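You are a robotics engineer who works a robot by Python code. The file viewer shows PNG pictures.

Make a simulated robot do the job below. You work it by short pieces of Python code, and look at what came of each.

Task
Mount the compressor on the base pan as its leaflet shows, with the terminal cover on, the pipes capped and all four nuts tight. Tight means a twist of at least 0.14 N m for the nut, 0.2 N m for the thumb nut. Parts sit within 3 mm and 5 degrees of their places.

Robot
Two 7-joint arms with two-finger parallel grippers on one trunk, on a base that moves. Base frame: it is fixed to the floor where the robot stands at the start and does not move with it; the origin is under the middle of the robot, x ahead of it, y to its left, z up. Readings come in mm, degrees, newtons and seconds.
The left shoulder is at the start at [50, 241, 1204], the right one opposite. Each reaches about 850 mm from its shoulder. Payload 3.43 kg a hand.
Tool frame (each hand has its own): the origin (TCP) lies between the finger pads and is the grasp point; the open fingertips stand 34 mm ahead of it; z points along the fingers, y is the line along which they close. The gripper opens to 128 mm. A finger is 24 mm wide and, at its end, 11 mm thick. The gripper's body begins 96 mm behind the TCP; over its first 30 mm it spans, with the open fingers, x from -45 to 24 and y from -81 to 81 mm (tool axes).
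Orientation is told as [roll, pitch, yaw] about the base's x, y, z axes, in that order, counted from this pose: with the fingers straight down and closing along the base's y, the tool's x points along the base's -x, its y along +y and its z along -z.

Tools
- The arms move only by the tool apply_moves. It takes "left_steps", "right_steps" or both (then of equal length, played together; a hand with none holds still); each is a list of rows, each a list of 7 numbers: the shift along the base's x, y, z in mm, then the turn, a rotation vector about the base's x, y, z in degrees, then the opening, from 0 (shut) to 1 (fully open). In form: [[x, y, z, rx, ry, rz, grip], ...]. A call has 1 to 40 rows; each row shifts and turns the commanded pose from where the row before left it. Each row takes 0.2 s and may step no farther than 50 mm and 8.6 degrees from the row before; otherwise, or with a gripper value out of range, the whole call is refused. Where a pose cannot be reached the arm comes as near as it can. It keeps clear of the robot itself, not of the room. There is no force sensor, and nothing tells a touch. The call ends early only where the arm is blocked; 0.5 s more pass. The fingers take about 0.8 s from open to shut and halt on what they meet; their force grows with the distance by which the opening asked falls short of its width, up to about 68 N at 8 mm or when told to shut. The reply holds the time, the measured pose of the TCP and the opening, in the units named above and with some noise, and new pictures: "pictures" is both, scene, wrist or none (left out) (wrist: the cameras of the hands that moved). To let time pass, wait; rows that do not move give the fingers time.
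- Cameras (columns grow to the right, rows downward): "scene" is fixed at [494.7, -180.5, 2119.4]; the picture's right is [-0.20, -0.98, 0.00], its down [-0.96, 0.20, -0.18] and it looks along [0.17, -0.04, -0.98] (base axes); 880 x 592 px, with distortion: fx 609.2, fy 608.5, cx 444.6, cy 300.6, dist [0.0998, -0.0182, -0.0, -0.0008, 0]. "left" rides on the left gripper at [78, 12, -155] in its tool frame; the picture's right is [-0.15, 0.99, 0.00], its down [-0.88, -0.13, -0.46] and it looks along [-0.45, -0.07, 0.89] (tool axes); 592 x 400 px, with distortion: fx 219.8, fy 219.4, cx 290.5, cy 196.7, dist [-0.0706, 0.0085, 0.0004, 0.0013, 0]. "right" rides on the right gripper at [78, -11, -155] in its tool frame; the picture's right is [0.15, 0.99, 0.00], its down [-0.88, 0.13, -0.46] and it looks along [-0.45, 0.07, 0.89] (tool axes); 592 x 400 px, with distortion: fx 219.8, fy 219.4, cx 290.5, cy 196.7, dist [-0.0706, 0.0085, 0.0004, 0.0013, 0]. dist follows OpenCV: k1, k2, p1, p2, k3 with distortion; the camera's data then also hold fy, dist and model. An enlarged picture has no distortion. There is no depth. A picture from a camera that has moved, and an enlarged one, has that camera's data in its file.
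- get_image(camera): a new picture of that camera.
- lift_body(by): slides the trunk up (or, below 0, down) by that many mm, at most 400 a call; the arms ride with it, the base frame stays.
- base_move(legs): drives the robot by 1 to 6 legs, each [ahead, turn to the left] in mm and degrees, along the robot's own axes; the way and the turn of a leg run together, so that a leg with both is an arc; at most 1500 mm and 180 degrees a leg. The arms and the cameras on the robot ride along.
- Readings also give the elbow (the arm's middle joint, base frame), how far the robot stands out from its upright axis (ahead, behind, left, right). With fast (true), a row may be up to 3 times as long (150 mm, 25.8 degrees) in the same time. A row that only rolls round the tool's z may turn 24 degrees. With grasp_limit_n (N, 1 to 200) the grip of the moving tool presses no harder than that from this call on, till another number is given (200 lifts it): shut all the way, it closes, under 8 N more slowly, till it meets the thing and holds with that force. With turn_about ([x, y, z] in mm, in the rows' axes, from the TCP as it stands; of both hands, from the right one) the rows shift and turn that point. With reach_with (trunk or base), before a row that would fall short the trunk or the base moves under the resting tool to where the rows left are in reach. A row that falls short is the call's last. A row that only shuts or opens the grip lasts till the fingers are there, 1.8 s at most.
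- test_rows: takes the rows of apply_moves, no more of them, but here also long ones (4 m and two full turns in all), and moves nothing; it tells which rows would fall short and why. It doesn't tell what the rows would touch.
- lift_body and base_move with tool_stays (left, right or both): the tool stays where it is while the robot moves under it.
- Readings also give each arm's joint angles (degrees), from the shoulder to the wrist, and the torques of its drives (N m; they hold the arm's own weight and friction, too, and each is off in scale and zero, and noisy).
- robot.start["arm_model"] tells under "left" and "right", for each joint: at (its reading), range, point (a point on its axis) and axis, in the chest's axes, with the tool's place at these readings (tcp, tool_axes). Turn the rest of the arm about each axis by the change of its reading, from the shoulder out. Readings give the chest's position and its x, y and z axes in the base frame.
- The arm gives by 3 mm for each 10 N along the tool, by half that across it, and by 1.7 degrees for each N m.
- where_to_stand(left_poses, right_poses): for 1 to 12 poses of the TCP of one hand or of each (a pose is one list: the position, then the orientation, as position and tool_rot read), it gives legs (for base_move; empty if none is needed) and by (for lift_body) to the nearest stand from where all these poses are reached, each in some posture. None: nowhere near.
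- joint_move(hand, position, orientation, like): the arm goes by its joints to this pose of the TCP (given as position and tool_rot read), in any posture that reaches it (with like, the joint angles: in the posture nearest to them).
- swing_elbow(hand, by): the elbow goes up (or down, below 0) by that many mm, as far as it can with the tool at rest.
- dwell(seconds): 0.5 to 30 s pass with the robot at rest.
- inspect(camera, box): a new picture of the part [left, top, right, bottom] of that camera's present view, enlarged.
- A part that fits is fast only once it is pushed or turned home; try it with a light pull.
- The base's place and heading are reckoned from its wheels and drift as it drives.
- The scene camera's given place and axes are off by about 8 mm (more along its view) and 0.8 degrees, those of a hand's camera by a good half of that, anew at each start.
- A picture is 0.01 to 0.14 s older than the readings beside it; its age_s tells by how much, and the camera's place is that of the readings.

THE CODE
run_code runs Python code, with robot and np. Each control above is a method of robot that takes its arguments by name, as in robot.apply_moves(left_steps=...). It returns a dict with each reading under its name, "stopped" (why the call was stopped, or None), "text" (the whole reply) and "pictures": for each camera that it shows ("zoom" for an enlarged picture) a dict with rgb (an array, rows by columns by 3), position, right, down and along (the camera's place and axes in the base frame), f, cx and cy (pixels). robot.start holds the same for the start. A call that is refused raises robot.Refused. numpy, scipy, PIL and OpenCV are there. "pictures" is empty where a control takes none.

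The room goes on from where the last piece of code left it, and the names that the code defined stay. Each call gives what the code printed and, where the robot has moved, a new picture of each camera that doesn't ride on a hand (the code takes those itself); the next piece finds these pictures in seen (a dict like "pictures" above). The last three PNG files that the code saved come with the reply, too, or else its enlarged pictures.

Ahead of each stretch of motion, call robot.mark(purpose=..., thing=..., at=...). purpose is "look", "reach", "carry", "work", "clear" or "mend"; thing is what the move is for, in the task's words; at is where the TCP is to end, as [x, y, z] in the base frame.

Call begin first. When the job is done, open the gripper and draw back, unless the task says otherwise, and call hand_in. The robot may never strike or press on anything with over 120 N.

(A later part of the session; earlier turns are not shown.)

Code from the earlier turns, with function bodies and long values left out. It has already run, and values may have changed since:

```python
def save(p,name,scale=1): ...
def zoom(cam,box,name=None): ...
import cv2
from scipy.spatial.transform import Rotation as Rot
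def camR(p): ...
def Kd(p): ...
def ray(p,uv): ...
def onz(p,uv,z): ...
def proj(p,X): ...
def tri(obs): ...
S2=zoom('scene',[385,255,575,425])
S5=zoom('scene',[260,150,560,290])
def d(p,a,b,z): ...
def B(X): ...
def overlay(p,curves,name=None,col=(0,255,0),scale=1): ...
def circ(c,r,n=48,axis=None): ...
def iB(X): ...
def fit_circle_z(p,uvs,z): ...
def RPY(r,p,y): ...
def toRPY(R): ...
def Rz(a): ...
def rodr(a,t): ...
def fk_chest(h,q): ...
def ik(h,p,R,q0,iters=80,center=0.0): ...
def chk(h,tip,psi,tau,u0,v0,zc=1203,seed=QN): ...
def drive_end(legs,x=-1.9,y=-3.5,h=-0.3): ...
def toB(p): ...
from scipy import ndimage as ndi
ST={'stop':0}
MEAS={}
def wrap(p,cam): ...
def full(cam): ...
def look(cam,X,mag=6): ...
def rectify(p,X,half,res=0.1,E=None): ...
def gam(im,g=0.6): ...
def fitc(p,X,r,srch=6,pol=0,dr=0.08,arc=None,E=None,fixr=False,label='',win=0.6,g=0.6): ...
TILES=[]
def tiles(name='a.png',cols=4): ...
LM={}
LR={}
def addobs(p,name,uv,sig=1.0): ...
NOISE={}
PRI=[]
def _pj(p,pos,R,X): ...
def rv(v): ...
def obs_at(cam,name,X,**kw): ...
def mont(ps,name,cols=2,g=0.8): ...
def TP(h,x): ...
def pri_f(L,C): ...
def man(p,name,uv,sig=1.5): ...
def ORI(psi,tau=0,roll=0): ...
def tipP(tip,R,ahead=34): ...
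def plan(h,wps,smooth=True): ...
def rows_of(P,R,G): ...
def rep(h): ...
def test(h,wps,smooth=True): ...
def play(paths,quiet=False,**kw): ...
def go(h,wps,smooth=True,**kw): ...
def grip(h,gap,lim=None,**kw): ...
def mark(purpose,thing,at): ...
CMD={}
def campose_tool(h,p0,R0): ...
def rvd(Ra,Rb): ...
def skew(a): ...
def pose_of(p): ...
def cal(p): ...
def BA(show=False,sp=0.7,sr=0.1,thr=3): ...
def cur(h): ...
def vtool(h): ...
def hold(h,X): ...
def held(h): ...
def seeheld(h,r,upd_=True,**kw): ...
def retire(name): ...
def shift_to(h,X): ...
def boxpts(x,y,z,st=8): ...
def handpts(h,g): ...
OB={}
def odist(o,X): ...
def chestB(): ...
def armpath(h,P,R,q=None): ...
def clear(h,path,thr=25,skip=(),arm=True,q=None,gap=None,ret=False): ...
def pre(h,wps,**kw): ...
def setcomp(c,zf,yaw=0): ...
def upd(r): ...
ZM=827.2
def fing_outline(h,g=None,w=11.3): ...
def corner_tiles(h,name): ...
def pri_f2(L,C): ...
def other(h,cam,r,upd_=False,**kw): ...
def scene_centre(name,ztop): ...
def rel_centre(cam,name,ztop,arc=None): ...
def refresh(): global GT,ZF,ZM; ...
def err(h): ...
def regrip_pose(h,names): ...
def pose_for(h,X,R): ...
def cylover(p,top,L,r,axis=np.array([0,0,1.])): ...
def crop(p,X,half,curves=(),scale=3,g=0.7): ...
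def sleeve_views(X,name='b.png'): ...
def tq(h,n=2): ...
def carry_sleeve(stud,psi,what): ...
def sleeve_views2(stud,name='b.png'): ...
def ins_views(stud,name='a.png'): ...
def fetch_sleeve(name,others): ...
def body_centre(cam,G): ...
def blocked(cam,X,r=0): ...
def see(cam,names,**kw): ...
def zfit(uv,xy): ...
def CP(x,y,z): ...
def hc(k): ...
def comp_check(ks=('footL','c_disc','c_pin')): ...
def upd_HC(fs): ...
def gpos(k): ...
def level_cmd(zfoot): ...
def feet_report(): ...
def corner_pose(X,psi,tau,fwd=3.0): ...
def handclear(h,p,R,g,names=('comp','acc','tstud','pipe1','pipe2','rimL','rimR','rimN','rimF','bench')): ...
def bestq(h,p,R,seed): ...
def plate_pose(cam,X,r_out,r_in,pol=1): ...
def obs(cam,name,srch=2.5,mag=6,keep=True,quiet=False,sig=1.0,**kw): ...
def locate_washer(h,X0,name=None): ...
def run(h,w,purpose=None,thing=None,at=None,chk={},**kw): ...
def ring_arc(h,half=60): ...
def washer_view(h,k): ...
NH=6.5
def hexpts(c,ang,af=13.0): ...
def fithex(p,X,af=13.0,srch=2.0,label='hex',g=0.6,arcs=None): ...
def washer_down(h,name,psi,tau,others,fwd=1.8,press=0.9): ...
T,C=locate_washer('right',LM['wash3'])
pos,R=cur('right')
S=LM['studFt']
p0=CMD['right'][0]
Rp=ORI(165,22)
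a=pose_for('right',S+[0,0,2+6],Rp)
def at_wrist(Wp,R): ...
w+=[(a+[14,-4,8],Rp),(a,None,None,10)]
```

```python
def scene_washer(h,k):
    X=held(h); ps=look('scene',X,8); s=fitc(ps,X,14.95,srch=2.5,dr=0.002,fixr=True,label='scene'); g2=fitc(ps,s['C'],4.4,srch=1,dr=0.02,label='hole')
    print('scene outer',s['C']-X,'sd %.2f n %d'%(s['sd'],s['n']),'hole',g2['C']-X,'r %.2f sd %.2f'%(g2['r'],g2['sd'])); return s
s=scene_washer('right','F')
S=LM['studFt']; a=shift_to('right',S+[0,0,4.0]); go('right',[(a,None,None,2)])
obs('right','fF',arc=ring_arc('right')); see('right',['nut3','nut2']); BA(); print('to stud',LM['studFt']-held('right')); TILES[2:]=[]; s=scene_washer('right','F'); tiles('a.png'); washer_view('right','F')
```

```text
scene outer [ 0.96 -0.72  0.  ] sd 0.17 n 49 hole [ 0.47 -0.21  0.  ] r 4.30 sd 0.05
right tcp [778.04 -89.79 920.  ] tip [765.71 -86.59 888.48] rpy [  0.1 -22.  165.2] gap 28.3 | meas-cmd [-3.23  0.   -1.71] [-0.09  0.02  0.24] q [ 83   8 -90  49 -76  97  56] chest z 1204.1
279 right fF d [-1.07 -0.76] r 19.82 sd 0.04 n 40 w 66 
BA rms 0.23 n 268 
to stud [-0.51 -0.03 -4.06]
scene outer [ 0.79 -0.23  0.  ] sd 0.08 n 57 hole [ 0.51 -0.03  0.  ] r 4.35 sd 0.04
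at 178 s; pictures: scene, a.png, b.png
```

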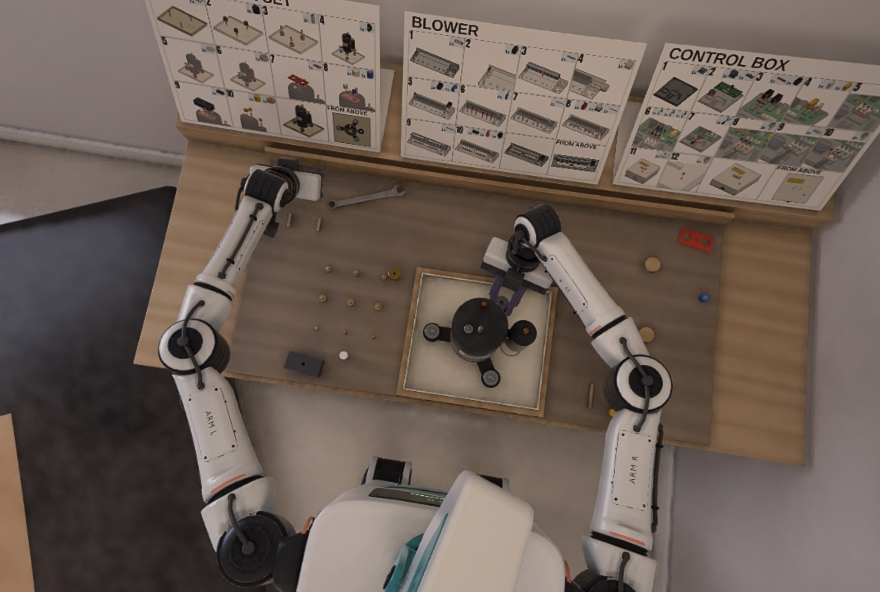

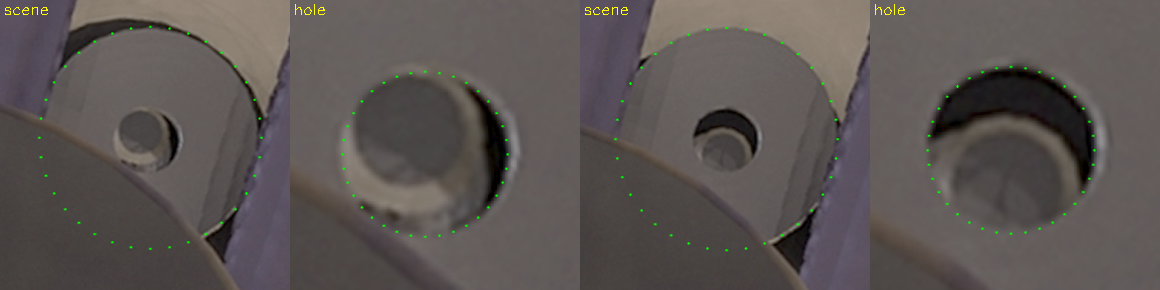

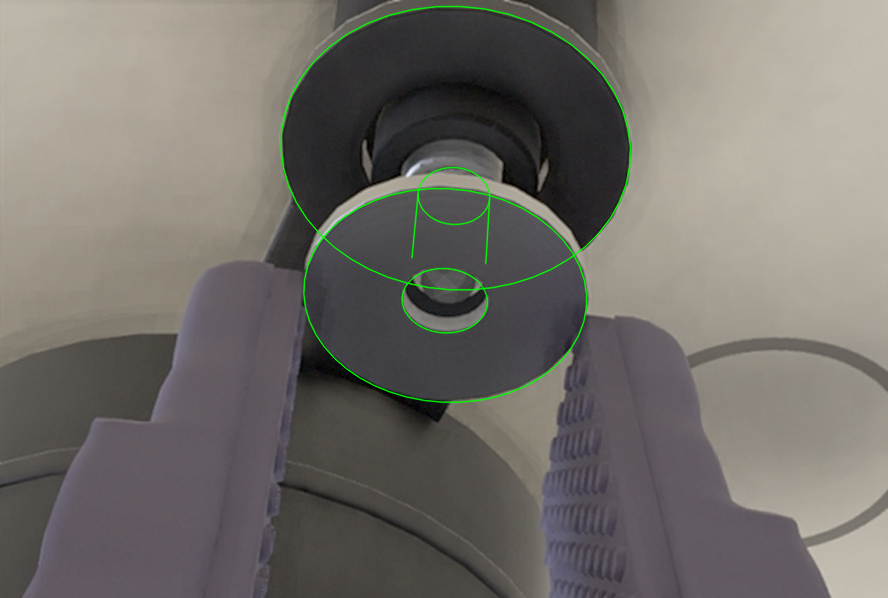

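```python
p0=CMD['right'][0]; go('right',[(p0+[-0.9,0,-2],None,None,2),(p0+[-0.9,0,-15],None,None,4)]); print(tq('right'))
see('right',['studFt','nut3','nut2']); BA(); print('to stud',LM['studFt']-held('right'),err('right')); TILES.clear()
mont([look('right',held('right'),6)],'b.png',g=0.7)
```

```text
right tcp [777.84 -90.39 905.5 ] tip [765.51 -87.2  873.98] rpy [  0.1 -22.  165.2] gap 28.3 | meas-cmd [-2.54 -0.6  -1.21] [-0.09  0.02  0.24] q [ 82   8 -91  48 -77  96  55] chest z 1204.1
[array([16.5 , -0.51,  5.7 ,  0.49,  0.23,  0.13, -0.04]), array([16.38,  0.37,  5.68,  0.84,  0.21,  0.07,  0.01])]
BA rms 0.23 n 271 
to stud [ 0.48  0.62 10.83] [-2.72 -1.26 -1.75]
at 180 s; pictures: scene, b.png
```

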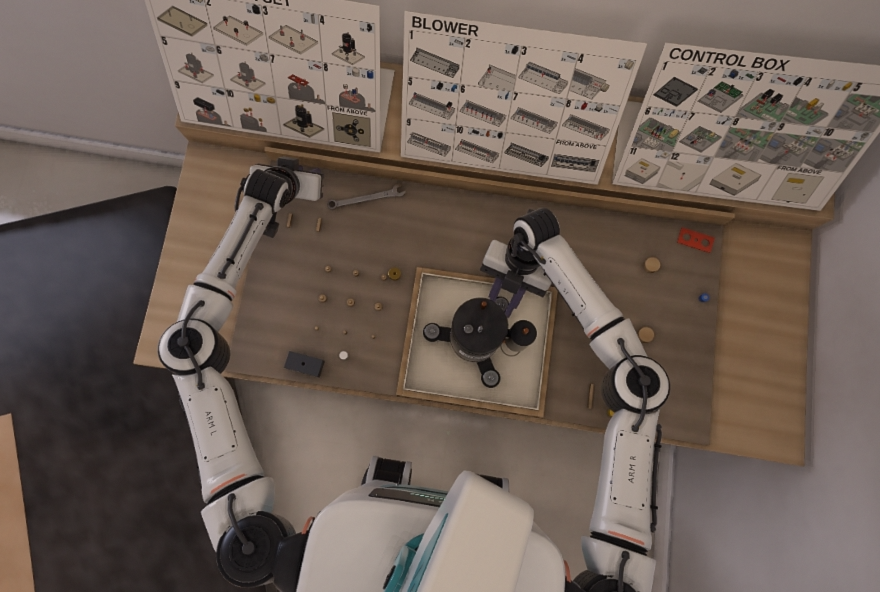

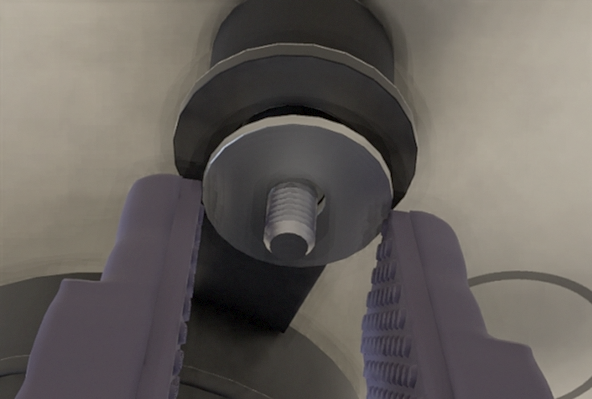

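```python
OB['rimF']=('box',(823,-210,0),(829,93,ZM+18.5)); OB['frameF']=('box',(823,-212,0),(839,95,ZM+13))
pn2,Rn2=corner_pose([*LM['nut2'][:2],ZM+0.8],170,8,3)
mark('clear','washer on the far stud',pn2+[-10,0,60]); grip('right',44,lim=200)
p0=CMD['right'][0]
run('right',[(p0+[6,-2,24],None,None,20),(pn2+[-10,0,62],Rn2,26)])
# left nut
def see_nut(h,name,srch=3):
    p=look(h,LM[name],6); C,ang=fithex(p,LM[name],srch=srch,label=h[0]+' '+name); addobs(p,name,proj(p,C)); return C,ang
Sn=wrap(S5,'scene'); addobs(Sn,'nut1',proj(Sn,LM['nut1']),0.7); PRI.append(lambda L,C:[(L('nut1')[2]-L('wash1')[2]-4.5)/0.3])
see_nut('left','nut1'); BA(['nut1']); e=err('left'); print(e)
N1=LM['nut1']; pn,Rn=corner_pose([N1[0],N1[1],N1[2]-NH+0.9],1,30,4.5)
run('left',[(pn-e+[-3,0,5],None,None,10),(pn-e,None,None,3)],'reach','nut',pn); print(tq('left'))
see_nut('left','nut1'); BA(['nut1']); tp,tR=vtool('left'); print('corner from nut top',tp+tR@[11.5,0,34]-LM['nut1'],'err',err('left')); TILES.clear()
mont([look('left',LM['nut1'],6)],'b.png',g=0.7)
```

```text
right tcp [777.69 -90.56 905.3 ] tip [765.43 -87.31 873.75] rpy [  0.1 -21.9 164.9] gap 44.3 | meas-cmd [-2.69 -0.77 -1.41] [-0.12 -0.07 -0.06] q [ 82   8 -91  48 -77  96  55] chest z 1204.1
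near: fing-wF 6.4@0, fing-ftF 10.7@0, fing-comp 13.5@0, fing-gF 14.0@0, fing-studF 17.2@0, fing-acc 24.6@0 of 6
  ik err 0.0 margin 18 end q [ 87   5 -93  45 -84  91  50]
6 rows: every row is in reach
right tcp [833.36 -93.71 928.7 ] tip [828.74 -93.03 895.02] rpy [  0.2  -7.9 170.1] gap 26.2 | meas-cmd [-3.79 -0.39 -0.67] [-0.21 -0.06  0.13] q [ 87   6 -93  47 -84  91  50] chest z 1204.1
BA rms 0.23 n 273 
  nut1 [1006.34  361.29  837.75] [0.62 0.5  0.45]
[-0.26  0.2  -0.1 ]
near: fing-bench 1.0@7, fing-railL 2.2@7, fing-spanner 17.7@7 of 7
  ik err 0.0 margin 33 end q [ 76  31 -88  35  84 -48   7]
7 rows: every row is in reach
left tcp [994.81 360.75 869.  ] tip [1011.71  360.84  839.5 ] rpy [ -0.2 -29.8   0.7] gap 26.4 | meas-cmd [-0.25 -0.14  1.55] [-0.18  0.2  -0.4 ] q [ 76  32 -87  36  83 -48   6] chest z 1204.1
[array([11.54,  0.66,  6.3 ,  0.24, -0.1 ,  0.48,  0.06]), array([11.9 ,  1.19,  4.88,  0.39, -0.17,  0.53,  0.16])]
BA rms 0.23 n 274 
  nut1 [1006.15  361.04  837.71] [0.58 0.41 0.44]
corner from nut top [-4.68  0.34 -5.65] err [-0.46  0.39 -0.16]
at 183 s; pictures: scene, b.png
```

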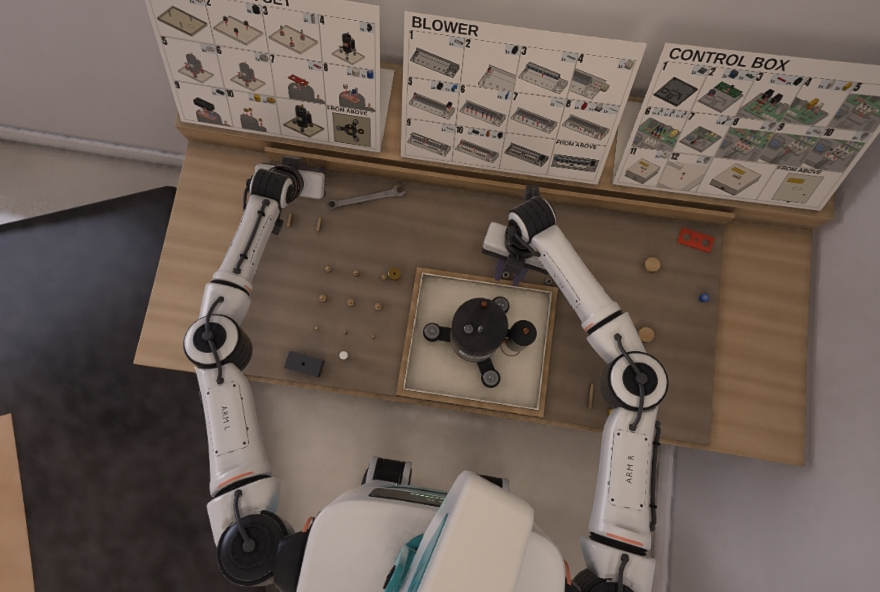

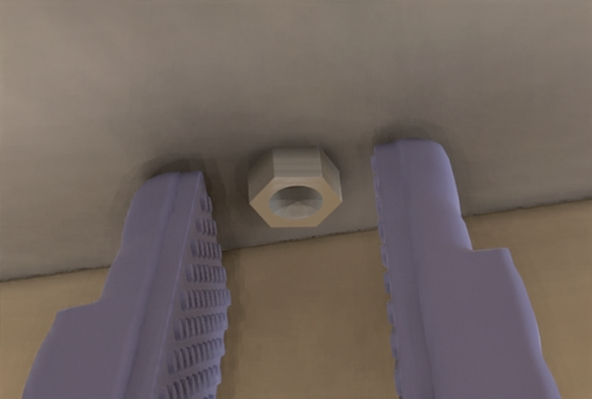

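```python
grip('left',0,lim=25); NOISE['left',ST['stop']]=NOISE['left',ST['stop']-1].copy()
p=look('left',LM['nut1'],6); C,ang=fithex(p,LM['nut1'],srch=3); tp,tR=vtool('left'); print(C-LM['nut1'],ang,'in tool',(C-tp)@tR)
f=fitc(p,C,4.25,srch=1,dr=0.03,win=0.3,label='bore'); print(f['C']-C,f['r'],f['sd'])
mont([TILES[0],TILES[1],crop(p,C,72,[],2)],'a.png',3,1); TILES.clear()
```

```text
left tcp [994.55 361.18 868.6 ] tip [1011.55  361.45  839.16] rpy [ -0.1 -30.    1.1] gap 12.3 | meas-cmd [-0.51  0.3   1.15] [-0.09 -0.    0.05] q [ 76  32 -87  36  83 -48   7] chest z 1204.1
[2.16 0.8  0.  ] -21.0 in tool [ 2.62 -1.29 32.81]
[0.43 0.25 0.  ] 4.4565808423352955 0.052666359960729214
at 185 s; pictures: scene, a.png
```

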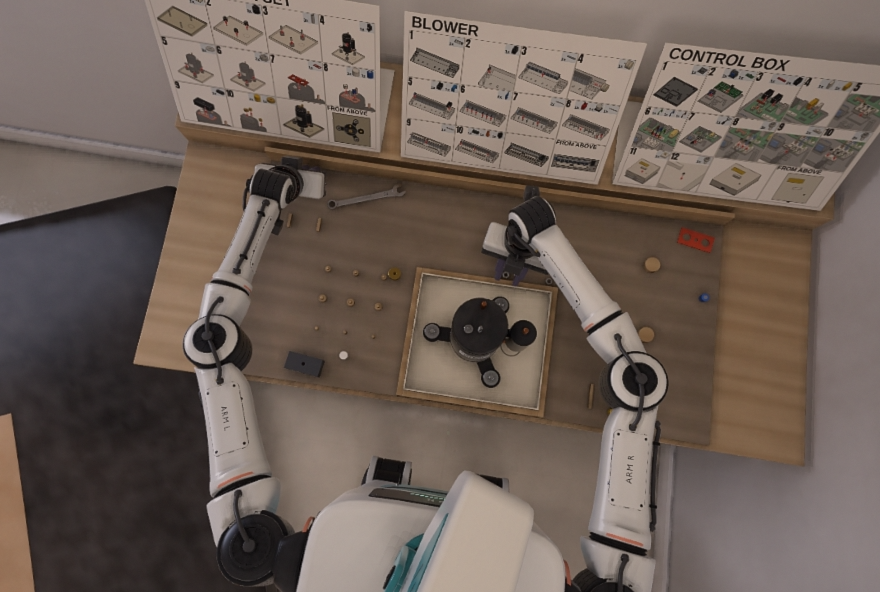

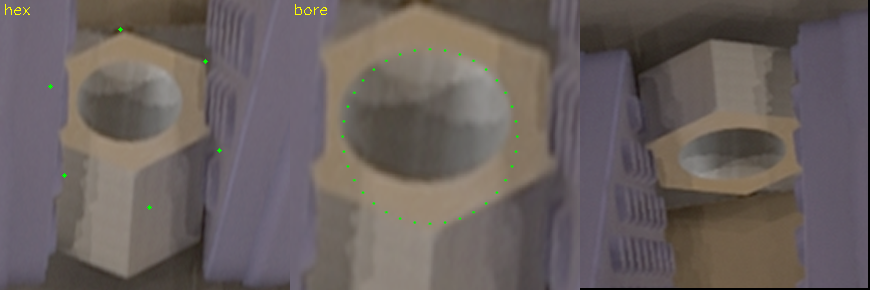

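```python
def edge_score(p,segs,gx,gy):
    tot=0;n=0
    for A,Bq in segs:
        a,b=proj(p,[A,Bq]); t=np.linspace(0.15,0.85,9)[:,None]; q=a+(b-a)*t; d_=(b-a)/np.linalg.norm(b-a); nx,ny=-d_[1],d_[0]
        v=np.stack([ndi.map_coordinates(gx[...,k],[q[:,1],q[:,0]],order=1)*nx+ndi.map_coordinates(gy[...,k],[q[:,1],q[:,0]],order=1)*ny for k in range(3)],-1)
        tot+=np.sqrt(np.sqrt((v**2).mean(-1))).sum(); n+=len(q)
    return tot/n
def nut_model(C,fw,up):
    sd=np.cross(up,fw); Rr=13/np.sqrt(3); top=[C+Rr*(np.cos(a)*fw+np.sin(a)*sd) for a in np.radians(np.arange(0,360,60))]
    segs=[(top[0],top[1]),(top[5],top[0]),(top[2],top[3]),(top[3],top[4]),(top[2]-NH*up,top[3]-NH*up),(top[3]-NH*up,top[4]-NH*up),(top[3],top[3]-NH*up)]
    cc=[C+4.25*(np.cos(a)*fw+np.sin(a)*sd) for a in np.radians(np.arange(0,361,45))]
    segs+=[(C+4.3*(np.cos(a-.2)*fw+np.sin(a-.2)*sd),C+4.3*(np.cos(a+.2)*fw+np.sin(a+.2)*sd)) for a in np.radians(np.arange(0,360,45))]
    return segs
from scipy.optimize import minimize
def fit_held_nut(h,C0,t0=0,span=2.5):
    """nut between the pads: centre of its top (across the line of sight) and its pitch; + = top leans forward"""
    p=look(h,C0,6); tp,tR=vtool(h); sd=tR[:,1]; up0=np.array([0,0,1.]); up0=up0-sd*(up0@sd); up0/=np.linalg.norm(up0); fw0=np.cross(sd,up0)
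    v=C0-p['position']; v/=np.linalg.norm(v); e1=sd-v*(sd@v); e1/=np.linalg.norm(e1); e2=np.cross(v,e1)
    def frame(x): t=np.radians(x[2]); return C0+x[0]*e1+x[1]*e2,fw0*np.cos(t)-up0*np.sin(t),up0*np.cos(t)+fw0*np.sin(t)
    im=gam(p['rgb'],0.6).astype(np.float32); best=None
    f=ndi.gaussian_filter(im,(1.5,1.5,0)); gy,gx=np.gradient(f,axis=(0,1))
    cand=[(edge_score(p,nut_model(*frame([a,b,t])),gx,gy),a,b,t) for a in np.arange(-1,1.1,0.5) for b in np.arange(-span,span+.1,0.5) for t in (t0-6,t0,t0+6)]
    x=np.array(max(cand)[1:],float); f=ndi.gaussian_filter(im,(0.9,0.9,0)); gy,gx=np.gradient(f,axis=(0,1))
    s=minimize(lambda x:-edge_score(p,nut_model(*frame(x)),gx,gy),x,method='Nelder-Mead',options=dict(initial_simplex=[x,x+[.3,0,0],x+[0,.3,0],x+[0,0,3]],xatol=0.01,fatol=1e-4))
    C,fw,up=frame(s.x); print('held nut: shift',s.x[:2],'pitch %.1f'%s.x[2],'in tool',(C-tp)@tR)
    TILES.append(cv2.resize(crop(p,C-up*2,72,[list(sg) for sg in nut_model(C,fw,up)],4,0.6),(290,290),interpolation=cv2.INTER_AREA)); return C,s.x[2],up
C,tilt,up=fit_held_nut('left',LM['nut1']+[3,0.3,0],9)
# slide along the line of sight until the front bottom corner is on the mat
pos,_=cur('left'); v=(C-pos)/np.linalg.norm(C-pos); low=C[2]-NH*np.cos(np.radians(tilt))-7.5*abs(np.sin(np.radians(tilt))); C=C+v*((LM['nut1'][2]-NH-low)/v[2]); hold('left',C); print(C-LM['nut1'])
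S=LM['studLt']; p0=CMD['left'][0]; Rp=ORI(-32,30+tilt); a=pose_for('left',S+[0,0,NH+4],Rp)
w=[(p0+[-8,0,32],None,None,14),([850,240,935],),(a+[4,14,10],Rp),(a,None,None,10)]
run('left',w,'carry','nut onto the left stud',a-[0,0,8])
LR['fL']=LR['fN']=LR['fF']=(19.87,{'dr':0.005,'g':0.5,'win':0.35})
obs('left','fL',arc=ring_arc('left',70)); see('left',['studLt','thumb']); BA(); C,tilt2,up=fit_held_nut('left',held('left'),0,1); hold('left',C); print('to stud',LM['studLt']-held('left'))
def scene_nut(h,k):
    X=held(h); ps=look('scene',X,8); Cs,ang=fithex(ps,X,srch=2.5,label='scene'); g2=fitc(ps,Cs,4.25,srch=0.8,dr=0.02,win=0.3,label='bore')
    T,e=tri([(full(h),proj(full(h),X)),(ps,g2['uv'])]); print('scene hex',Cs-X,ang,'bore',g2['C']-X,'sd %.2f'%g2['sd'],'tri',T-X,e); return T
T=scene_nut('left','L'); tiles('a.png')
```

```text
held nut: shift [0.96 0.41] pitch 8.7 in tool [ 1.5  -0.85 33.14]
[2.26 1.34 1.06]
near: fing-bench 1.0@0, fing-railL 2.3@0, fing-studL 5.2@17, fing-wL 15.0@17, fing-comp 15.5@17, fing-spanner 23.2@0, fing-ftL 24.0@17 of 17
  ik err 0.0 margin 10 end q [  76   46 -100  134   34  -64   68]
17 rows: every row is in reach
left tcp [682.97  51.87 918.5 ] tip [701.01  40.45 892.04] rpy [ -0.4 -38.9 -31.7] gap 12.2 | meas-cmd [-0.73  0.29  0.52] [-0.39 -0.03  0.05] q [ 76  46 -99 134  33 -64  68] chest z 1206.0
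288 left fL d [-3.03  2.62] r 18.87 sd 0.06 n 42 w 70 REJECTED
288 left studLt d [-2.13  0.25] r 2.79 sd 0.11 n 25 w 44 REJECTED
BA rms 0.23 n 275 
held nut: shift [ 0.05 -0.11] pitch 0.5 in tool [ 2.11 -0.69 31.94]
to stud [  0.12  -0.68 -10.5 ]
scene hex [-0.4 -0.4  0. ] -2.0 bore [-0.31 -0.49  0.  ] sd 0.05 tri [-0.11 -0.27 -0.08] [0.28, 0.28]
at 189 s; pictures: scene, a.png
```

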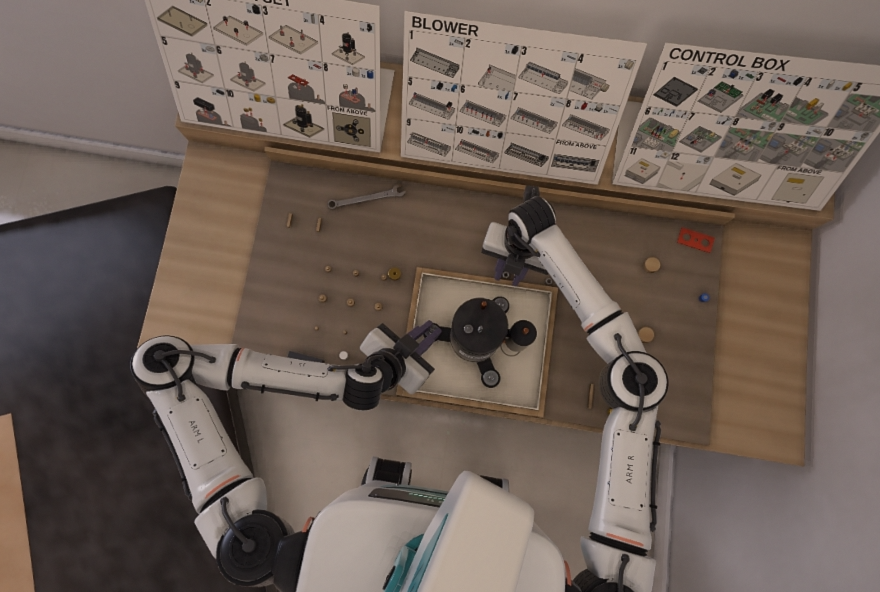

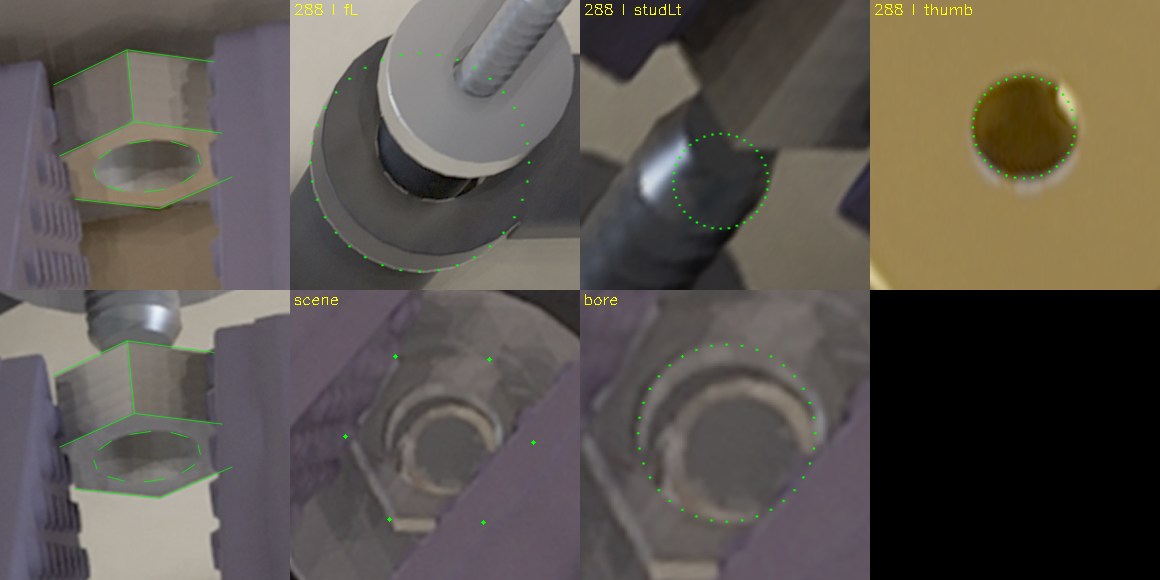

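```python
hold('left',T); p0=CMD['left'][0]
go('left',[(p0+[0.45,-0.4,-3],None,None,2),(p0+[0.45,-0.4,-8.5],None,None,2)]); print(tq('left'))
def ring_top(h,k):
    """foot ring: the inner of the two arcs, found by its dark-inside polarity being ignored"""
    return obs(h,'f'+k,arc=ring_arc(h,70),srch=1.5,quiet=True)
for k in 'LNF':
    S=LM['stud%st'%k]; LM['w'+k]=np.array([S[0],S[1],S[2]-12]); LR['w'+k]=(14.9,{'dr':0.005,'g':0.6,'win':0.35})
see('left',['thumb']); ring_top('left','L'); BA(); C,tilt2,up=fit_held_nut('left',held('left'),0,1.5); print('to stud',LM['studLt']-C,'err',err('left')); T=scene_nut('left','L')
p=look('left',held('left'),6); TILES.append(cv2.resize(crop(p,held('left')-[0,0,6],110,[],3,0.6),(290,290),interpolation=cv2.INTER_AREA)); tiles('a.png',3)
```

```text
left tcp [683.64  51.79 911.4 ] tip [701.69  40.65 884.83] rpy [  0.2 -38.6 -32. ] gap 12.2 | meas-cmd [-0.52  0.61  1.92] [ 0.17 -0.02  0.12] q [  75   46 -100  133   32  -64   68] chest z 1206.0
[array([ 6.49,  0.19,  7.43,  1.4 , -0.64,  0.22,  0.08]), array([ 6.37,  0.01,  7.06,  1.58, -0.76,  0.25,  0.09])]
BA rms 0.23 n 277 
held nut: shift [ 0.28 -0.  ] pitch 1.2 in tool [ 2.12 -0.7  32.07]
to stud [-0.39 -0.21 -2.64] err [-0.04  0.36  0.94]
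scene hex [2.4 1.6 0. ] 4.0 bore [2.68 0.75 0.  ] sd 0.10 tri [ 2.02 -0.1  -0.74] [1.15, 1.15]
at 190 s; pictures: scene, a.png
```

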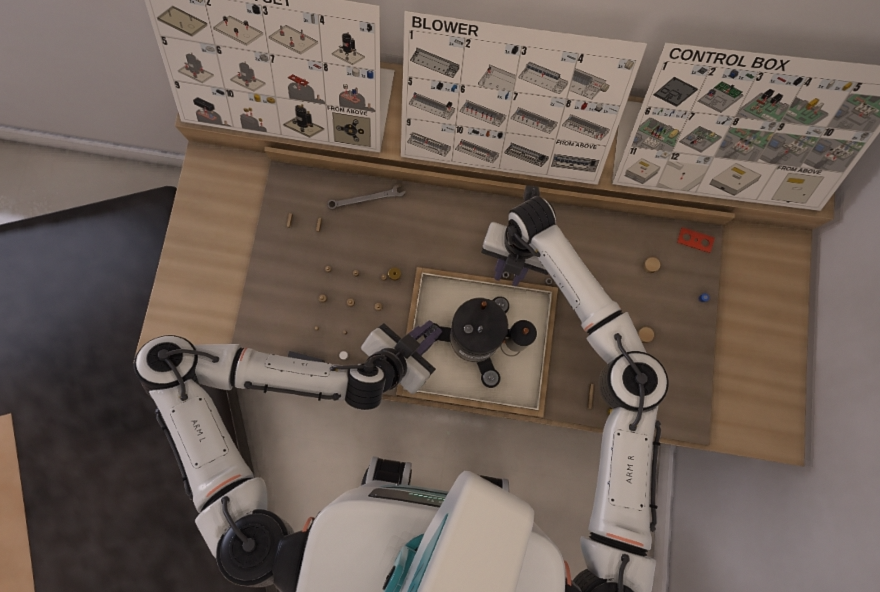

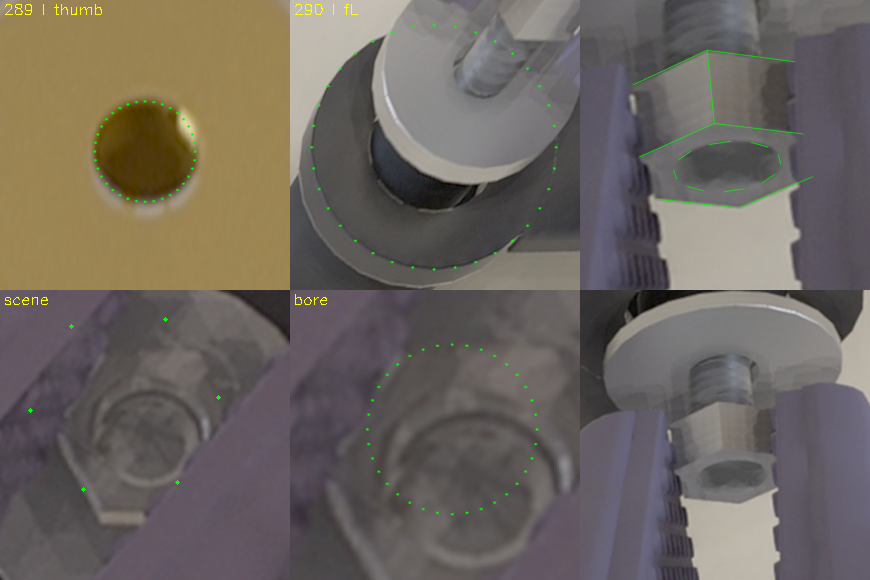

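```python
def nut_state(h,k,show=True):
    see(h,[n for n in NLM[h] ]); ring_top(h,k); BA(); TILES.clear()
    C,t_,up=fit_held_nut(h,held(h),0,1.5); print('nut top from stud top',C-LM['stud%st'%k],'err',err(h),tq(h,1))
    p=look(h,held(h),6); TILES.append(cv2.resize(crop(p,held(h)-[0,0,6],110,[],3,0.6),(290,290),interpolation=cv2.INTER_AREA)); tiles('a.png',3); return C
NLM={'left':['thumb'],'right':['nut3']}
go('left',[(CMD['left'][0]+[-0.2,-0.1,-4],None,None,2)]); nut_state('left','L')
```

```text
left tcp [684.26  50.96 908.2 ] tip [702.22  39.76 881.59] rpy [  0.1 -38.5 -32.1] gap 12.3 | meas-cmd [ 0.31 -0.12  2.72] [ 0.16  0.1  -0.04] q [  74   46 -100  133   32  -64   68] chest z 1206.0
BA rms 0.23 n 279 
held nut: shift [ 0.26 -0.14] pitch -0.4 in tool [ 2.24 -0.73 32.15]
nut top from stud top [-0.27  0.4  -0.43] err [-0.46  0.66  1.97] [array([ 7.15,  0.02,  7.22,  1.37, -0.71,  0.69, -0.04])]
at 191 s; pictures: scene, a.png
```

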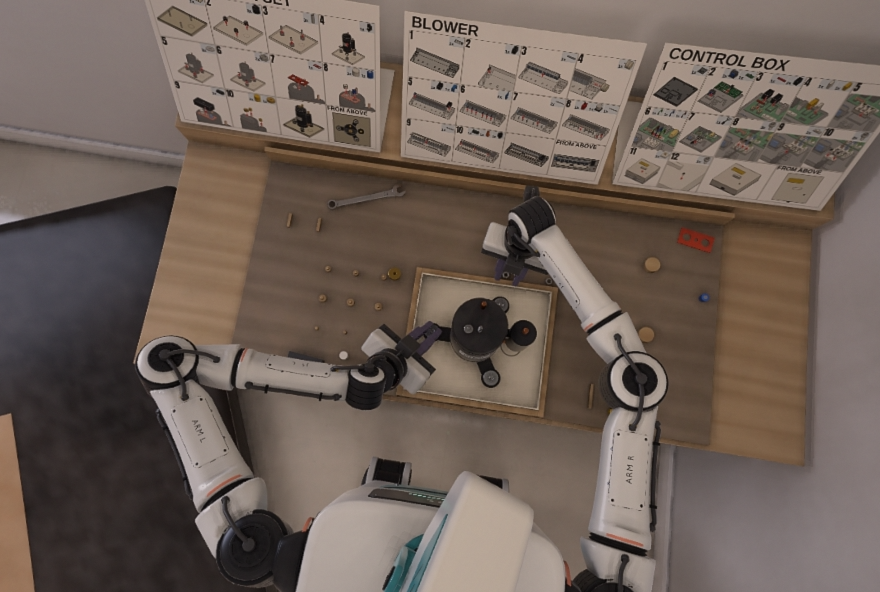

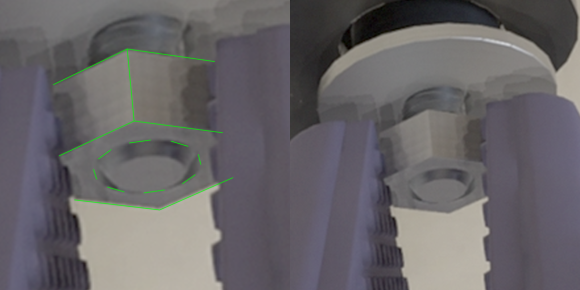

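```python
go('left',[(CMD['left'][0]+[0.1,-0.2,-3],None,None,2)]); nut_state('left','L')
```

```text
left tcp [684.23  51.05 908.  ] tip [702.32  39.8  881.5 ] rpy [  0.2 -38.8 -32.2] gap 12.3 | meas-cmd [0.17 0.17 5.52] [ 0.06 -0.19 -0.07] q [  74   46 -100  133   31  -64   68] chest z 1205.5
BA rms 0.23 n 281 
held nut: shift [ 0.25 -0.14] pitch -0.2 in tool [ 2.24 -0.74 32.17]
nut top from stud top [-0.35  0.41 -0.42] err [-0.75  1.01  4.89] [array([ 4.82, -0.76,  5.06,  0.58, -0.13,  0.42,  0.1 ])]
at 192 s; pictures: scene, a.png
```

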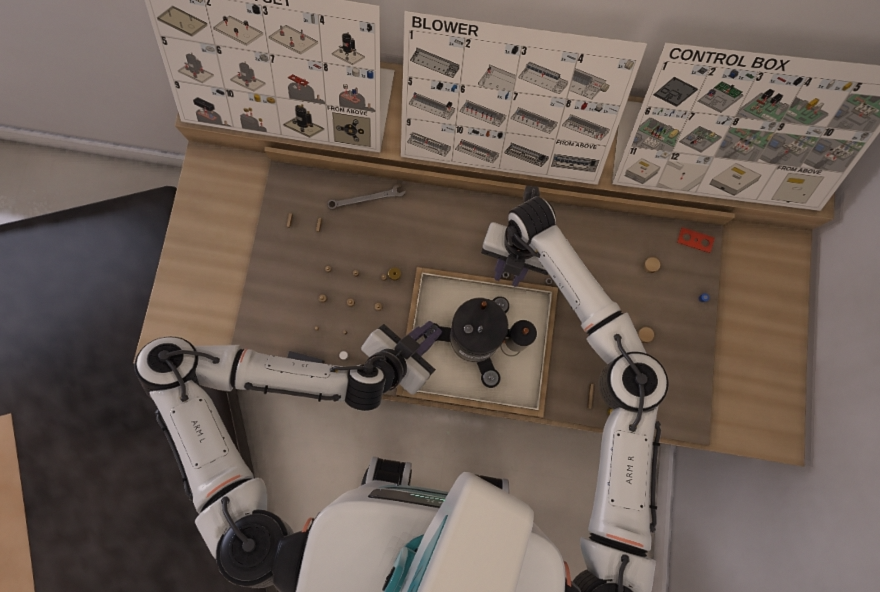

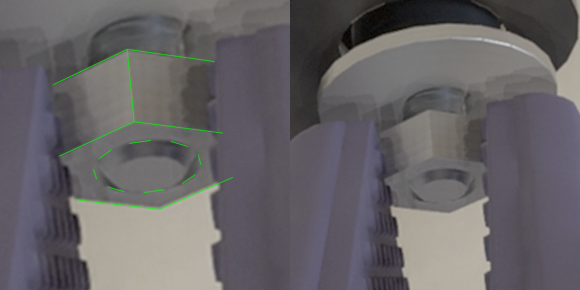

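```python
def arc_path(h,centre,ang,dz=0,first=None,step=8.0,gap=None,ease=True):
    """turn the commanded pose about a vertical axis; first: a shift made during the first rows"""
    p,R,g=CMD[h]; g=g if gap is None else gap; n=int(np.ceil(abs(ang)/step)); s=np.linspace(0,1,n+1)
    if ease:
        s=np.r_[0,0,s,1,1]; s=.25*s[:-2]+.5*s[1:-1]+.25*s[2:]
    c=np.array([centre[0],centre[1],0]); first=np.zeros(3) if first is None else np.array(first,float)
    P=np.array([c+Rz(ang*t)@(p-c)+[0,0,dz*t]+first*min(1,i/2) for i,t in enumerate(s)]); Rs=np.array([Rz(ang*t)@R for t in s])
    return P,Rs,[g]*(len(s)-1)
def nut_cmd_centre(h):
    tp,tR=vtool(h); return CMD[h][0]+CMD[h][1]@((held(h)-tp)@tR)
def testpath(h,path):
    t=robot.test_rows(**{h+'_steps':rows_of(*path)[:40]}); ok='every row is in reach' in t['text']
    if not ok: print(t['text'])
    return ok
c=nut_cmd_centre('left'); print(c-LM['studLt'])
path=arc_path('left',c,-120,dz=-0.4,first=[-0.3,0.3,2.3]); clear('left',path,skip=('studL','wL')); assert testpath('left',path)
mark('work','nut on the left stud',path[0][-1]); play({'left':path}); NLM['left']=['thumb','white']; nut_state('left','L')
```

```text
[ 0.22 -0.93 -5.19]
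near: fing-ftL 8.5@0, fing-gL 10.7@0, fing-comp 12.6@17, body-otherhand 19.4@17 of 17
  ik err 0.0 margin 12 end q [  83   18 -101   59  127  -91 -115]
left tcp [714.43  49.43 907.3 ] tip [695.38  39.67 880.88] rpy [  -0.6  -39.  -151.9] gap 12.3 | meas-cmd [-1.13  1.08  2.92] [ 0.26  0.51 -0.28] q [  82   18  -98   59  125  -93 -114] chest z 1204.2
thumb out of view
295 left white d [2.52 0.09] r 8.49 sd 0.10 n 88 w 105 REJECTED
BA rms 0.23 n 282 
held nut: shift [ 0.03 -0.44] pitch 0.3 in tool [ 2.5  -0.95 32.33]
nut top from stud top [ 0.16  0.38 -1.18] err [0.32 0.91 2.36] [array([10.21, -0.68,  7.42,  0.16,  0.24,  1.46, -0.13])]
at 196 s; pictures: scene, a.png
```

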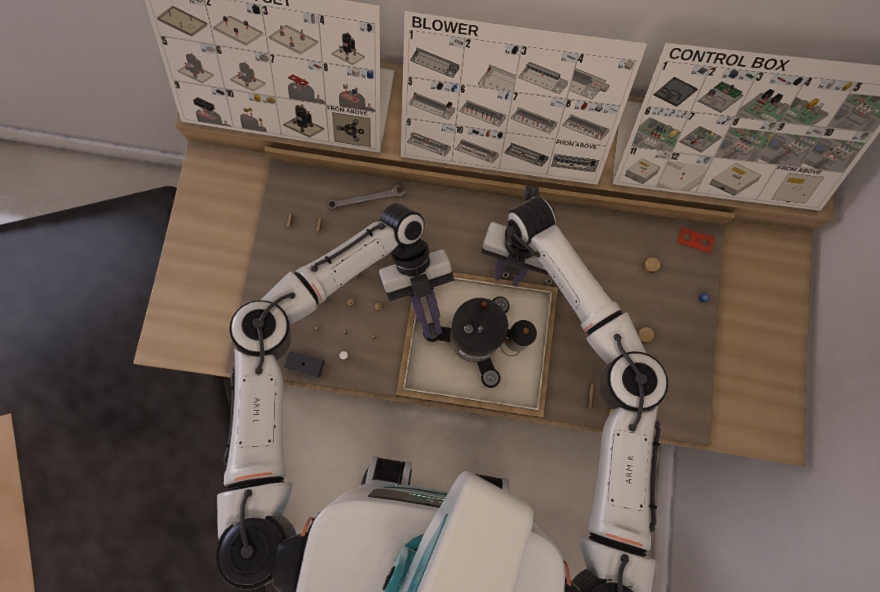

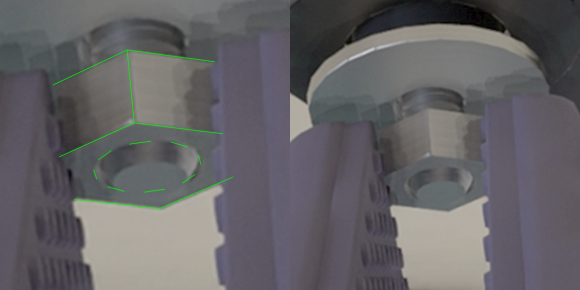

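```python
def sweep(h,k,psi0,psi1,tau,zc,fwd=2.5,e=(0,0,0),gap=None,step=8.0,dz=0,ease=True):
    """path of corner poses round stud k; it blends from the present command in its first rows"""
    S=LM['stud%st'%k]; n=int(np.ceil(abs(psi1-psi0)/step)); s=np.linspace(0,1,n+1)
    if ease: s=np.r_[0,0,s,1,1]; s=.25*s[:-2]+.5*s[1:-1]+.25*s[2:]
    P=[];Rs=[]
    for t in s:
        psi=psi0+(psi1-psi0)*t; p,R=corner_pose([S[0],S[1],zc+dz*t],psi,tau,fwd); P.append(p-(e(psi) if callable(e) else np.array(e))); Rs.append(R)
    return np.array(P),np.array(Rs),[gap]*(len(s)-1)
def blend(start,path,n=4):
    p,R=start[0],start[1]; P,Rs,G=path; dp=p-P[0]; dr=Rot.from_matrix(Rs[0].T@R).as_rotvec(); P=P.copy(); Rs=Rs.copy()
    for i in range(min(n,len(P)-1)):
        f=1-i/n; P[i]+=dp*f; Rs[i]=Rs[i]@Rot.from_rotvec(dr*f).as_matrix()
    return P,Rs,G
def join(h,*parts):
    """parts: paths, or a number for a grip-only row"""
    P=[CMD[h][0]];Rs=[CMD[h][1]];G=[]
    for q in parts:
        if np.isscalar(q): P.append(P[-1]);Rs.append(Rs[-1]);G.append(q)
        else: a,b,c=blend((P[-1],Rs[-1]),q,min(8,len(q[2]))); P+=list(a[1:]);Rs+=list(b[1:]);G+=list(c)
    return np.array(P),np.array(Rs),G
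def nut_on_stud(h,k,guess,label='',srch=1.5):
    """height of the nut's top and heading of its flats, from the stud's tip in the same picture"""
    S=LM['stud%st'%k]; p=look(h,S,6); im=gam(p['rgb'],0.7).astype(np.float32); f=ndi.gaussian_filter(im,(1,1,0)); gy,gx=np.gradient(f,axis=(0,1))
    v=S-p['position']; v/=np.linalg.norm(v); e1=np.cross(v,[0,0,1.]); e1/=np.linalg.norm(e1); e2=np.cross(e1,v)
    a=np.radians(np.arange(0,360,30)); 
    def ringsegs(c,r,aa): return [(c+r*np.array([np.cos(x-.2),np.sin(x-.2),0]),c+r*np.array([np.cos(x+.2),np.sin(x+.2),0])) for x in aa]
    back=np.arctan2(-v[1],-v[0]); W=LM['w'+k]
    def sc_w(d_): return edge_score(p,ringsegs(W+d_[0]*e1+d_[1]*e2,14.92,back+np.radians(np.arange(-60,61,15))),gx,gy)
    return p,gx,gy
WT=LM['studLt'][2]-12
EL=lambda psi: np.array([np.interp(psi,[-152,-32],[0.3,-0.4]),0.7,0.7])
TAU=35
path=join('left',21,sweep('left','L',-152,-32,TAU,WT+2.0,2.5,EL,21)); clear('left',path,skip=('studL',)); assert testpath('left',path)
play({'left':path},grasp_limit_n=25)
see('left',['thumb','studLt']); ring_top('left','L'); BA(); tp,tR=vtool('left'); print('corner from stud top',Rz(32)@(tp+tR@[11.5,0,34]-LM['studLt']),err('left')); TILES.clear()
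p=look('left',LM['studLt'],6); C,ang=fithex(p,LM['studLt']-[0,0,1],srch=2); print(C-LM['studLt'],ang); ps=look('scene',LM['studLt'],8); C,ang=fithex(ps,LM['studLt']-[0,0,1],srch=1); print(C-LM['studLt'],ang)
TILES.append(cv2.resize(crop(p,LM['studLt']-[0,0,6],110,[],3,0.6),(290,290),interpolation=cv2.INTER_AREA)); tiles('a.png')
```

```text
near: fing-wL 1.3@9, fing-comp 7.8@18, fing-ftL 10.3@9, fing-gL 12.5@9, body-otherhand 19.5@0 of 18
  ik err 0.0 margin 15 end q [  84   42 -108  129   39  -61   71]
left tcp [689.04  47.81 907.4 ] tip [705.58  37.29 879.62] rpy [ -0.2 -35.2 -32.1] gap 20.9 | meas-cmd [0.36 0.61 2.44] [-0.24 -0.08 -0.22] q [  85   42 -108  130   39  -61   71] chest z 1203.9
BA rms 0.23 n 285 
corner from stud top [-1.63  0.45 -8.79] [0.48 0.63 1.93]
[-0.08  0.16 -1.  ] -2.0
[-0.08 -0.24 -1.  ] -2.0
at 201 s; pictures: scene, a.png
```

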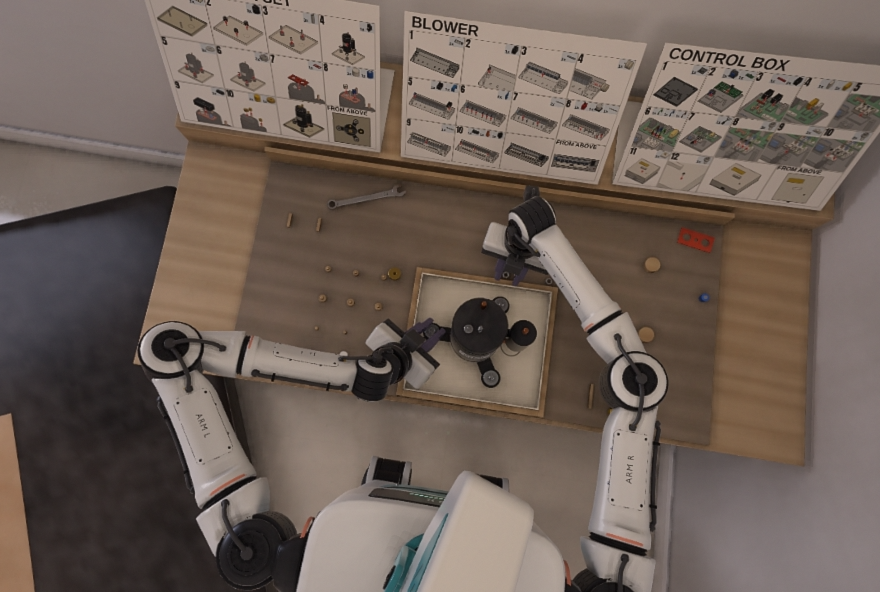

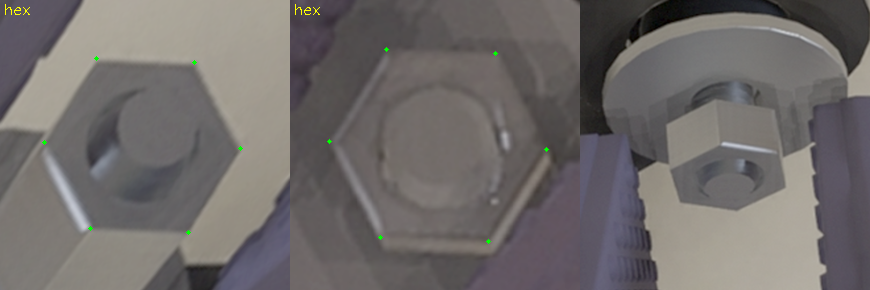

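```python
def nut_height(h,k,zg,show=False):
    nm='stud%st'%k; p=look(h,LM[nm]-[0,0,2],6); f=fitc(p,LM[nm],2.95,srch=2,dr=0.03,flat=1.5,win=0.22,g=1.0,label='tip'); TILES.pop(); S=f['C']
    tp,tR=vtool(h); sd=tR[:,1].copy(); sd[2]=0; sd/=np.linalg.norm(sd); up=np.array([0,0,1.]); fw0=np.cross(sd,up)
    im=ndi.gaussian_filter(gam(p['rgb'],0.6).astype(np.float32),(1.0,1.0,0)); gy,gx=np.gradient(im,axis=(0,1))
    def mdl(x): return nut_model(S+[0,0,x[0]]+x[2]*sd,Rz(x[1])@fw0,up)
    x=np.array(max((edge_score(p,mdl([z,a,0]),gx,gy),z,a,0) for z in np.arange(zg-1.5,zg+1.6,0.25) for a in range(-30,30,6))[1:],float)
    s=minimize(lambda x:-edge_score(p,mdl(x),gx,gy)+0.3*x[2]**2,x,method='Nelder-Mead',options=dict(initial_simplex=[x,x+[.2,0,0],x+[0,3,0],x+[0,0,.2]],xatol=0.01,fatol=1e-4)); x=s.x
    corner=(tp+tR@[11.5,0,34]-S); corner=np.array([corner@fw0,corner@sd,corner[2]])
    t=cv2.resize(crop(p,S-[0,0,5],80,[list(sg) for sg in mdl(x)[:7]]+[circ(S,2.95)],4,0.6),(240,240),interpolation=cv2.INTER_AREA); cv2.putText(t,'%.2f %.0f'%(x[0],x[1]),(3,14),0,0.5,(255,255,0),1); TILES.append(t)
    r=ST['r']; print('%s nut top %.2f slip %.1f | tip r %.2f off %s | corner %s gap %.1f | tq %s | rot err %s'%(k,x[0],x[1],f['r'],(S-LM[nm])[:2],corner,MEAS[h][2],np.array(r[h+'_joint torques'])[3:],rvd(MEAS[h][1],CMD[h][1])))
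    return x[0],x[1]
EL=lambda psi: np.array([np.interp(psi,[-152,-32],[0.3,0.2]),0.7,np.interp(psi,[-152,-32],[1.0,1.5])])
path=join('left',0,sweep('left','L',-32,-152,TAU,WT+2.6,2.2,EL,0,dz=-0.4)); assert testpath('left',path)
play({'left':path},quiet=True,grasp_limit_n=25); zL,_=nut_height('left','L',-1.5); tiles('a.png')
```

```text
L nut top -2.42 slip 0.8 | tip r 3.15 off [-1.51 -1.32] | corner [-3.3   0.51 -9.43] gap 12.3 | tq [-1.05  0.17  0.08 -0.02] | rot err [ 0.17  0.54 -0.29]
at 205 s; pictures: scene, a.png
```

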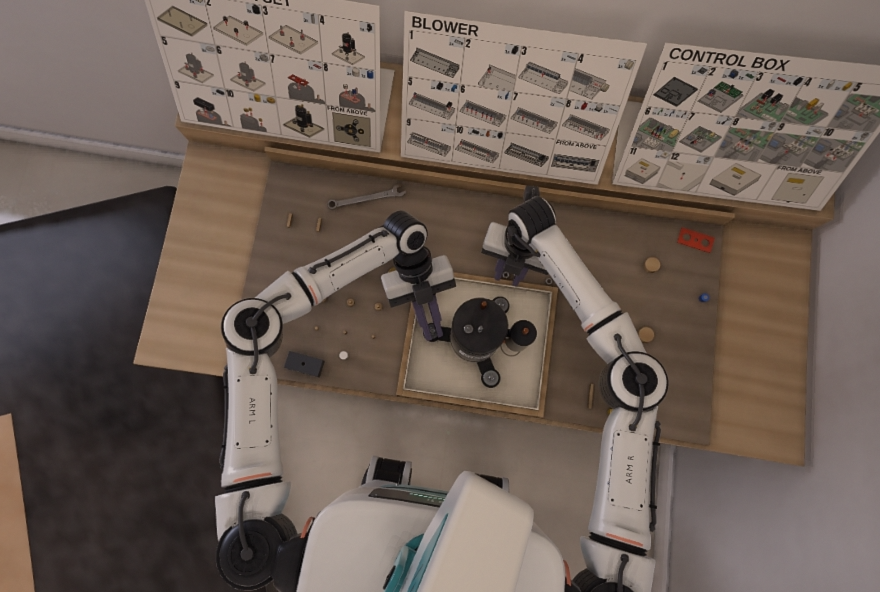

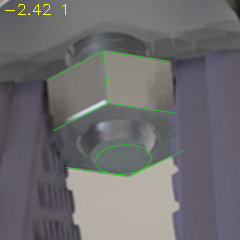

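```python
def cycle(h,k,psi_end,psi0,psi1,tau,zc,E,fwd=2.2,lim=25,dz=-0.7,zfree=None):
    back=sweep(h,k,psi_end,psi0,tau,zc,fwd,E,21,step=8.3); fw_=sweep(h,k,psi0,psi1,tau,zc,fwd,E,0,dz=dz,step=8.3)
    path=join(h,21,back,0,fw_); assert testpath(h,path)
    mark('work','nut on the %s stud'%{'L':'left','N':'near','F':'far'}[k],path[0][-1]); play({h:path},quiet=True,grasp_limit_n=lim)
for i in range(2):
    zc=max(WT+1.6,WT+12+zL-NH-0.8)
    cycle('left','L',-152,-32,-152,TAU,zc,EL); zL,sl=nut_height('left','L',zL-0.8)
    if zL<-4.3 or abs(sl)>6: break
tiles('a.png')
```

```text
L nut top -2.46 slip 1.2 | tip r 3.10 off [-0.7  -0.92] | corner [-1.58  0.49 -9.36] gap 12.3 | tq [-1.06 -0.05  0.4   0.08] | rot err [-0.11  0.39 -0.36]
L nut top -2.45 slip 1.4 | tip r 3.00 off [-2.46 -1.43] | corner [-2.72  0.92 -7.26] gap 11.9 | tq [-1.04 -0.2   0.25 -0.1 ] | rot err [-0.04  0.43 -0.42]
at 224 s; pictures: scene, a.png
```

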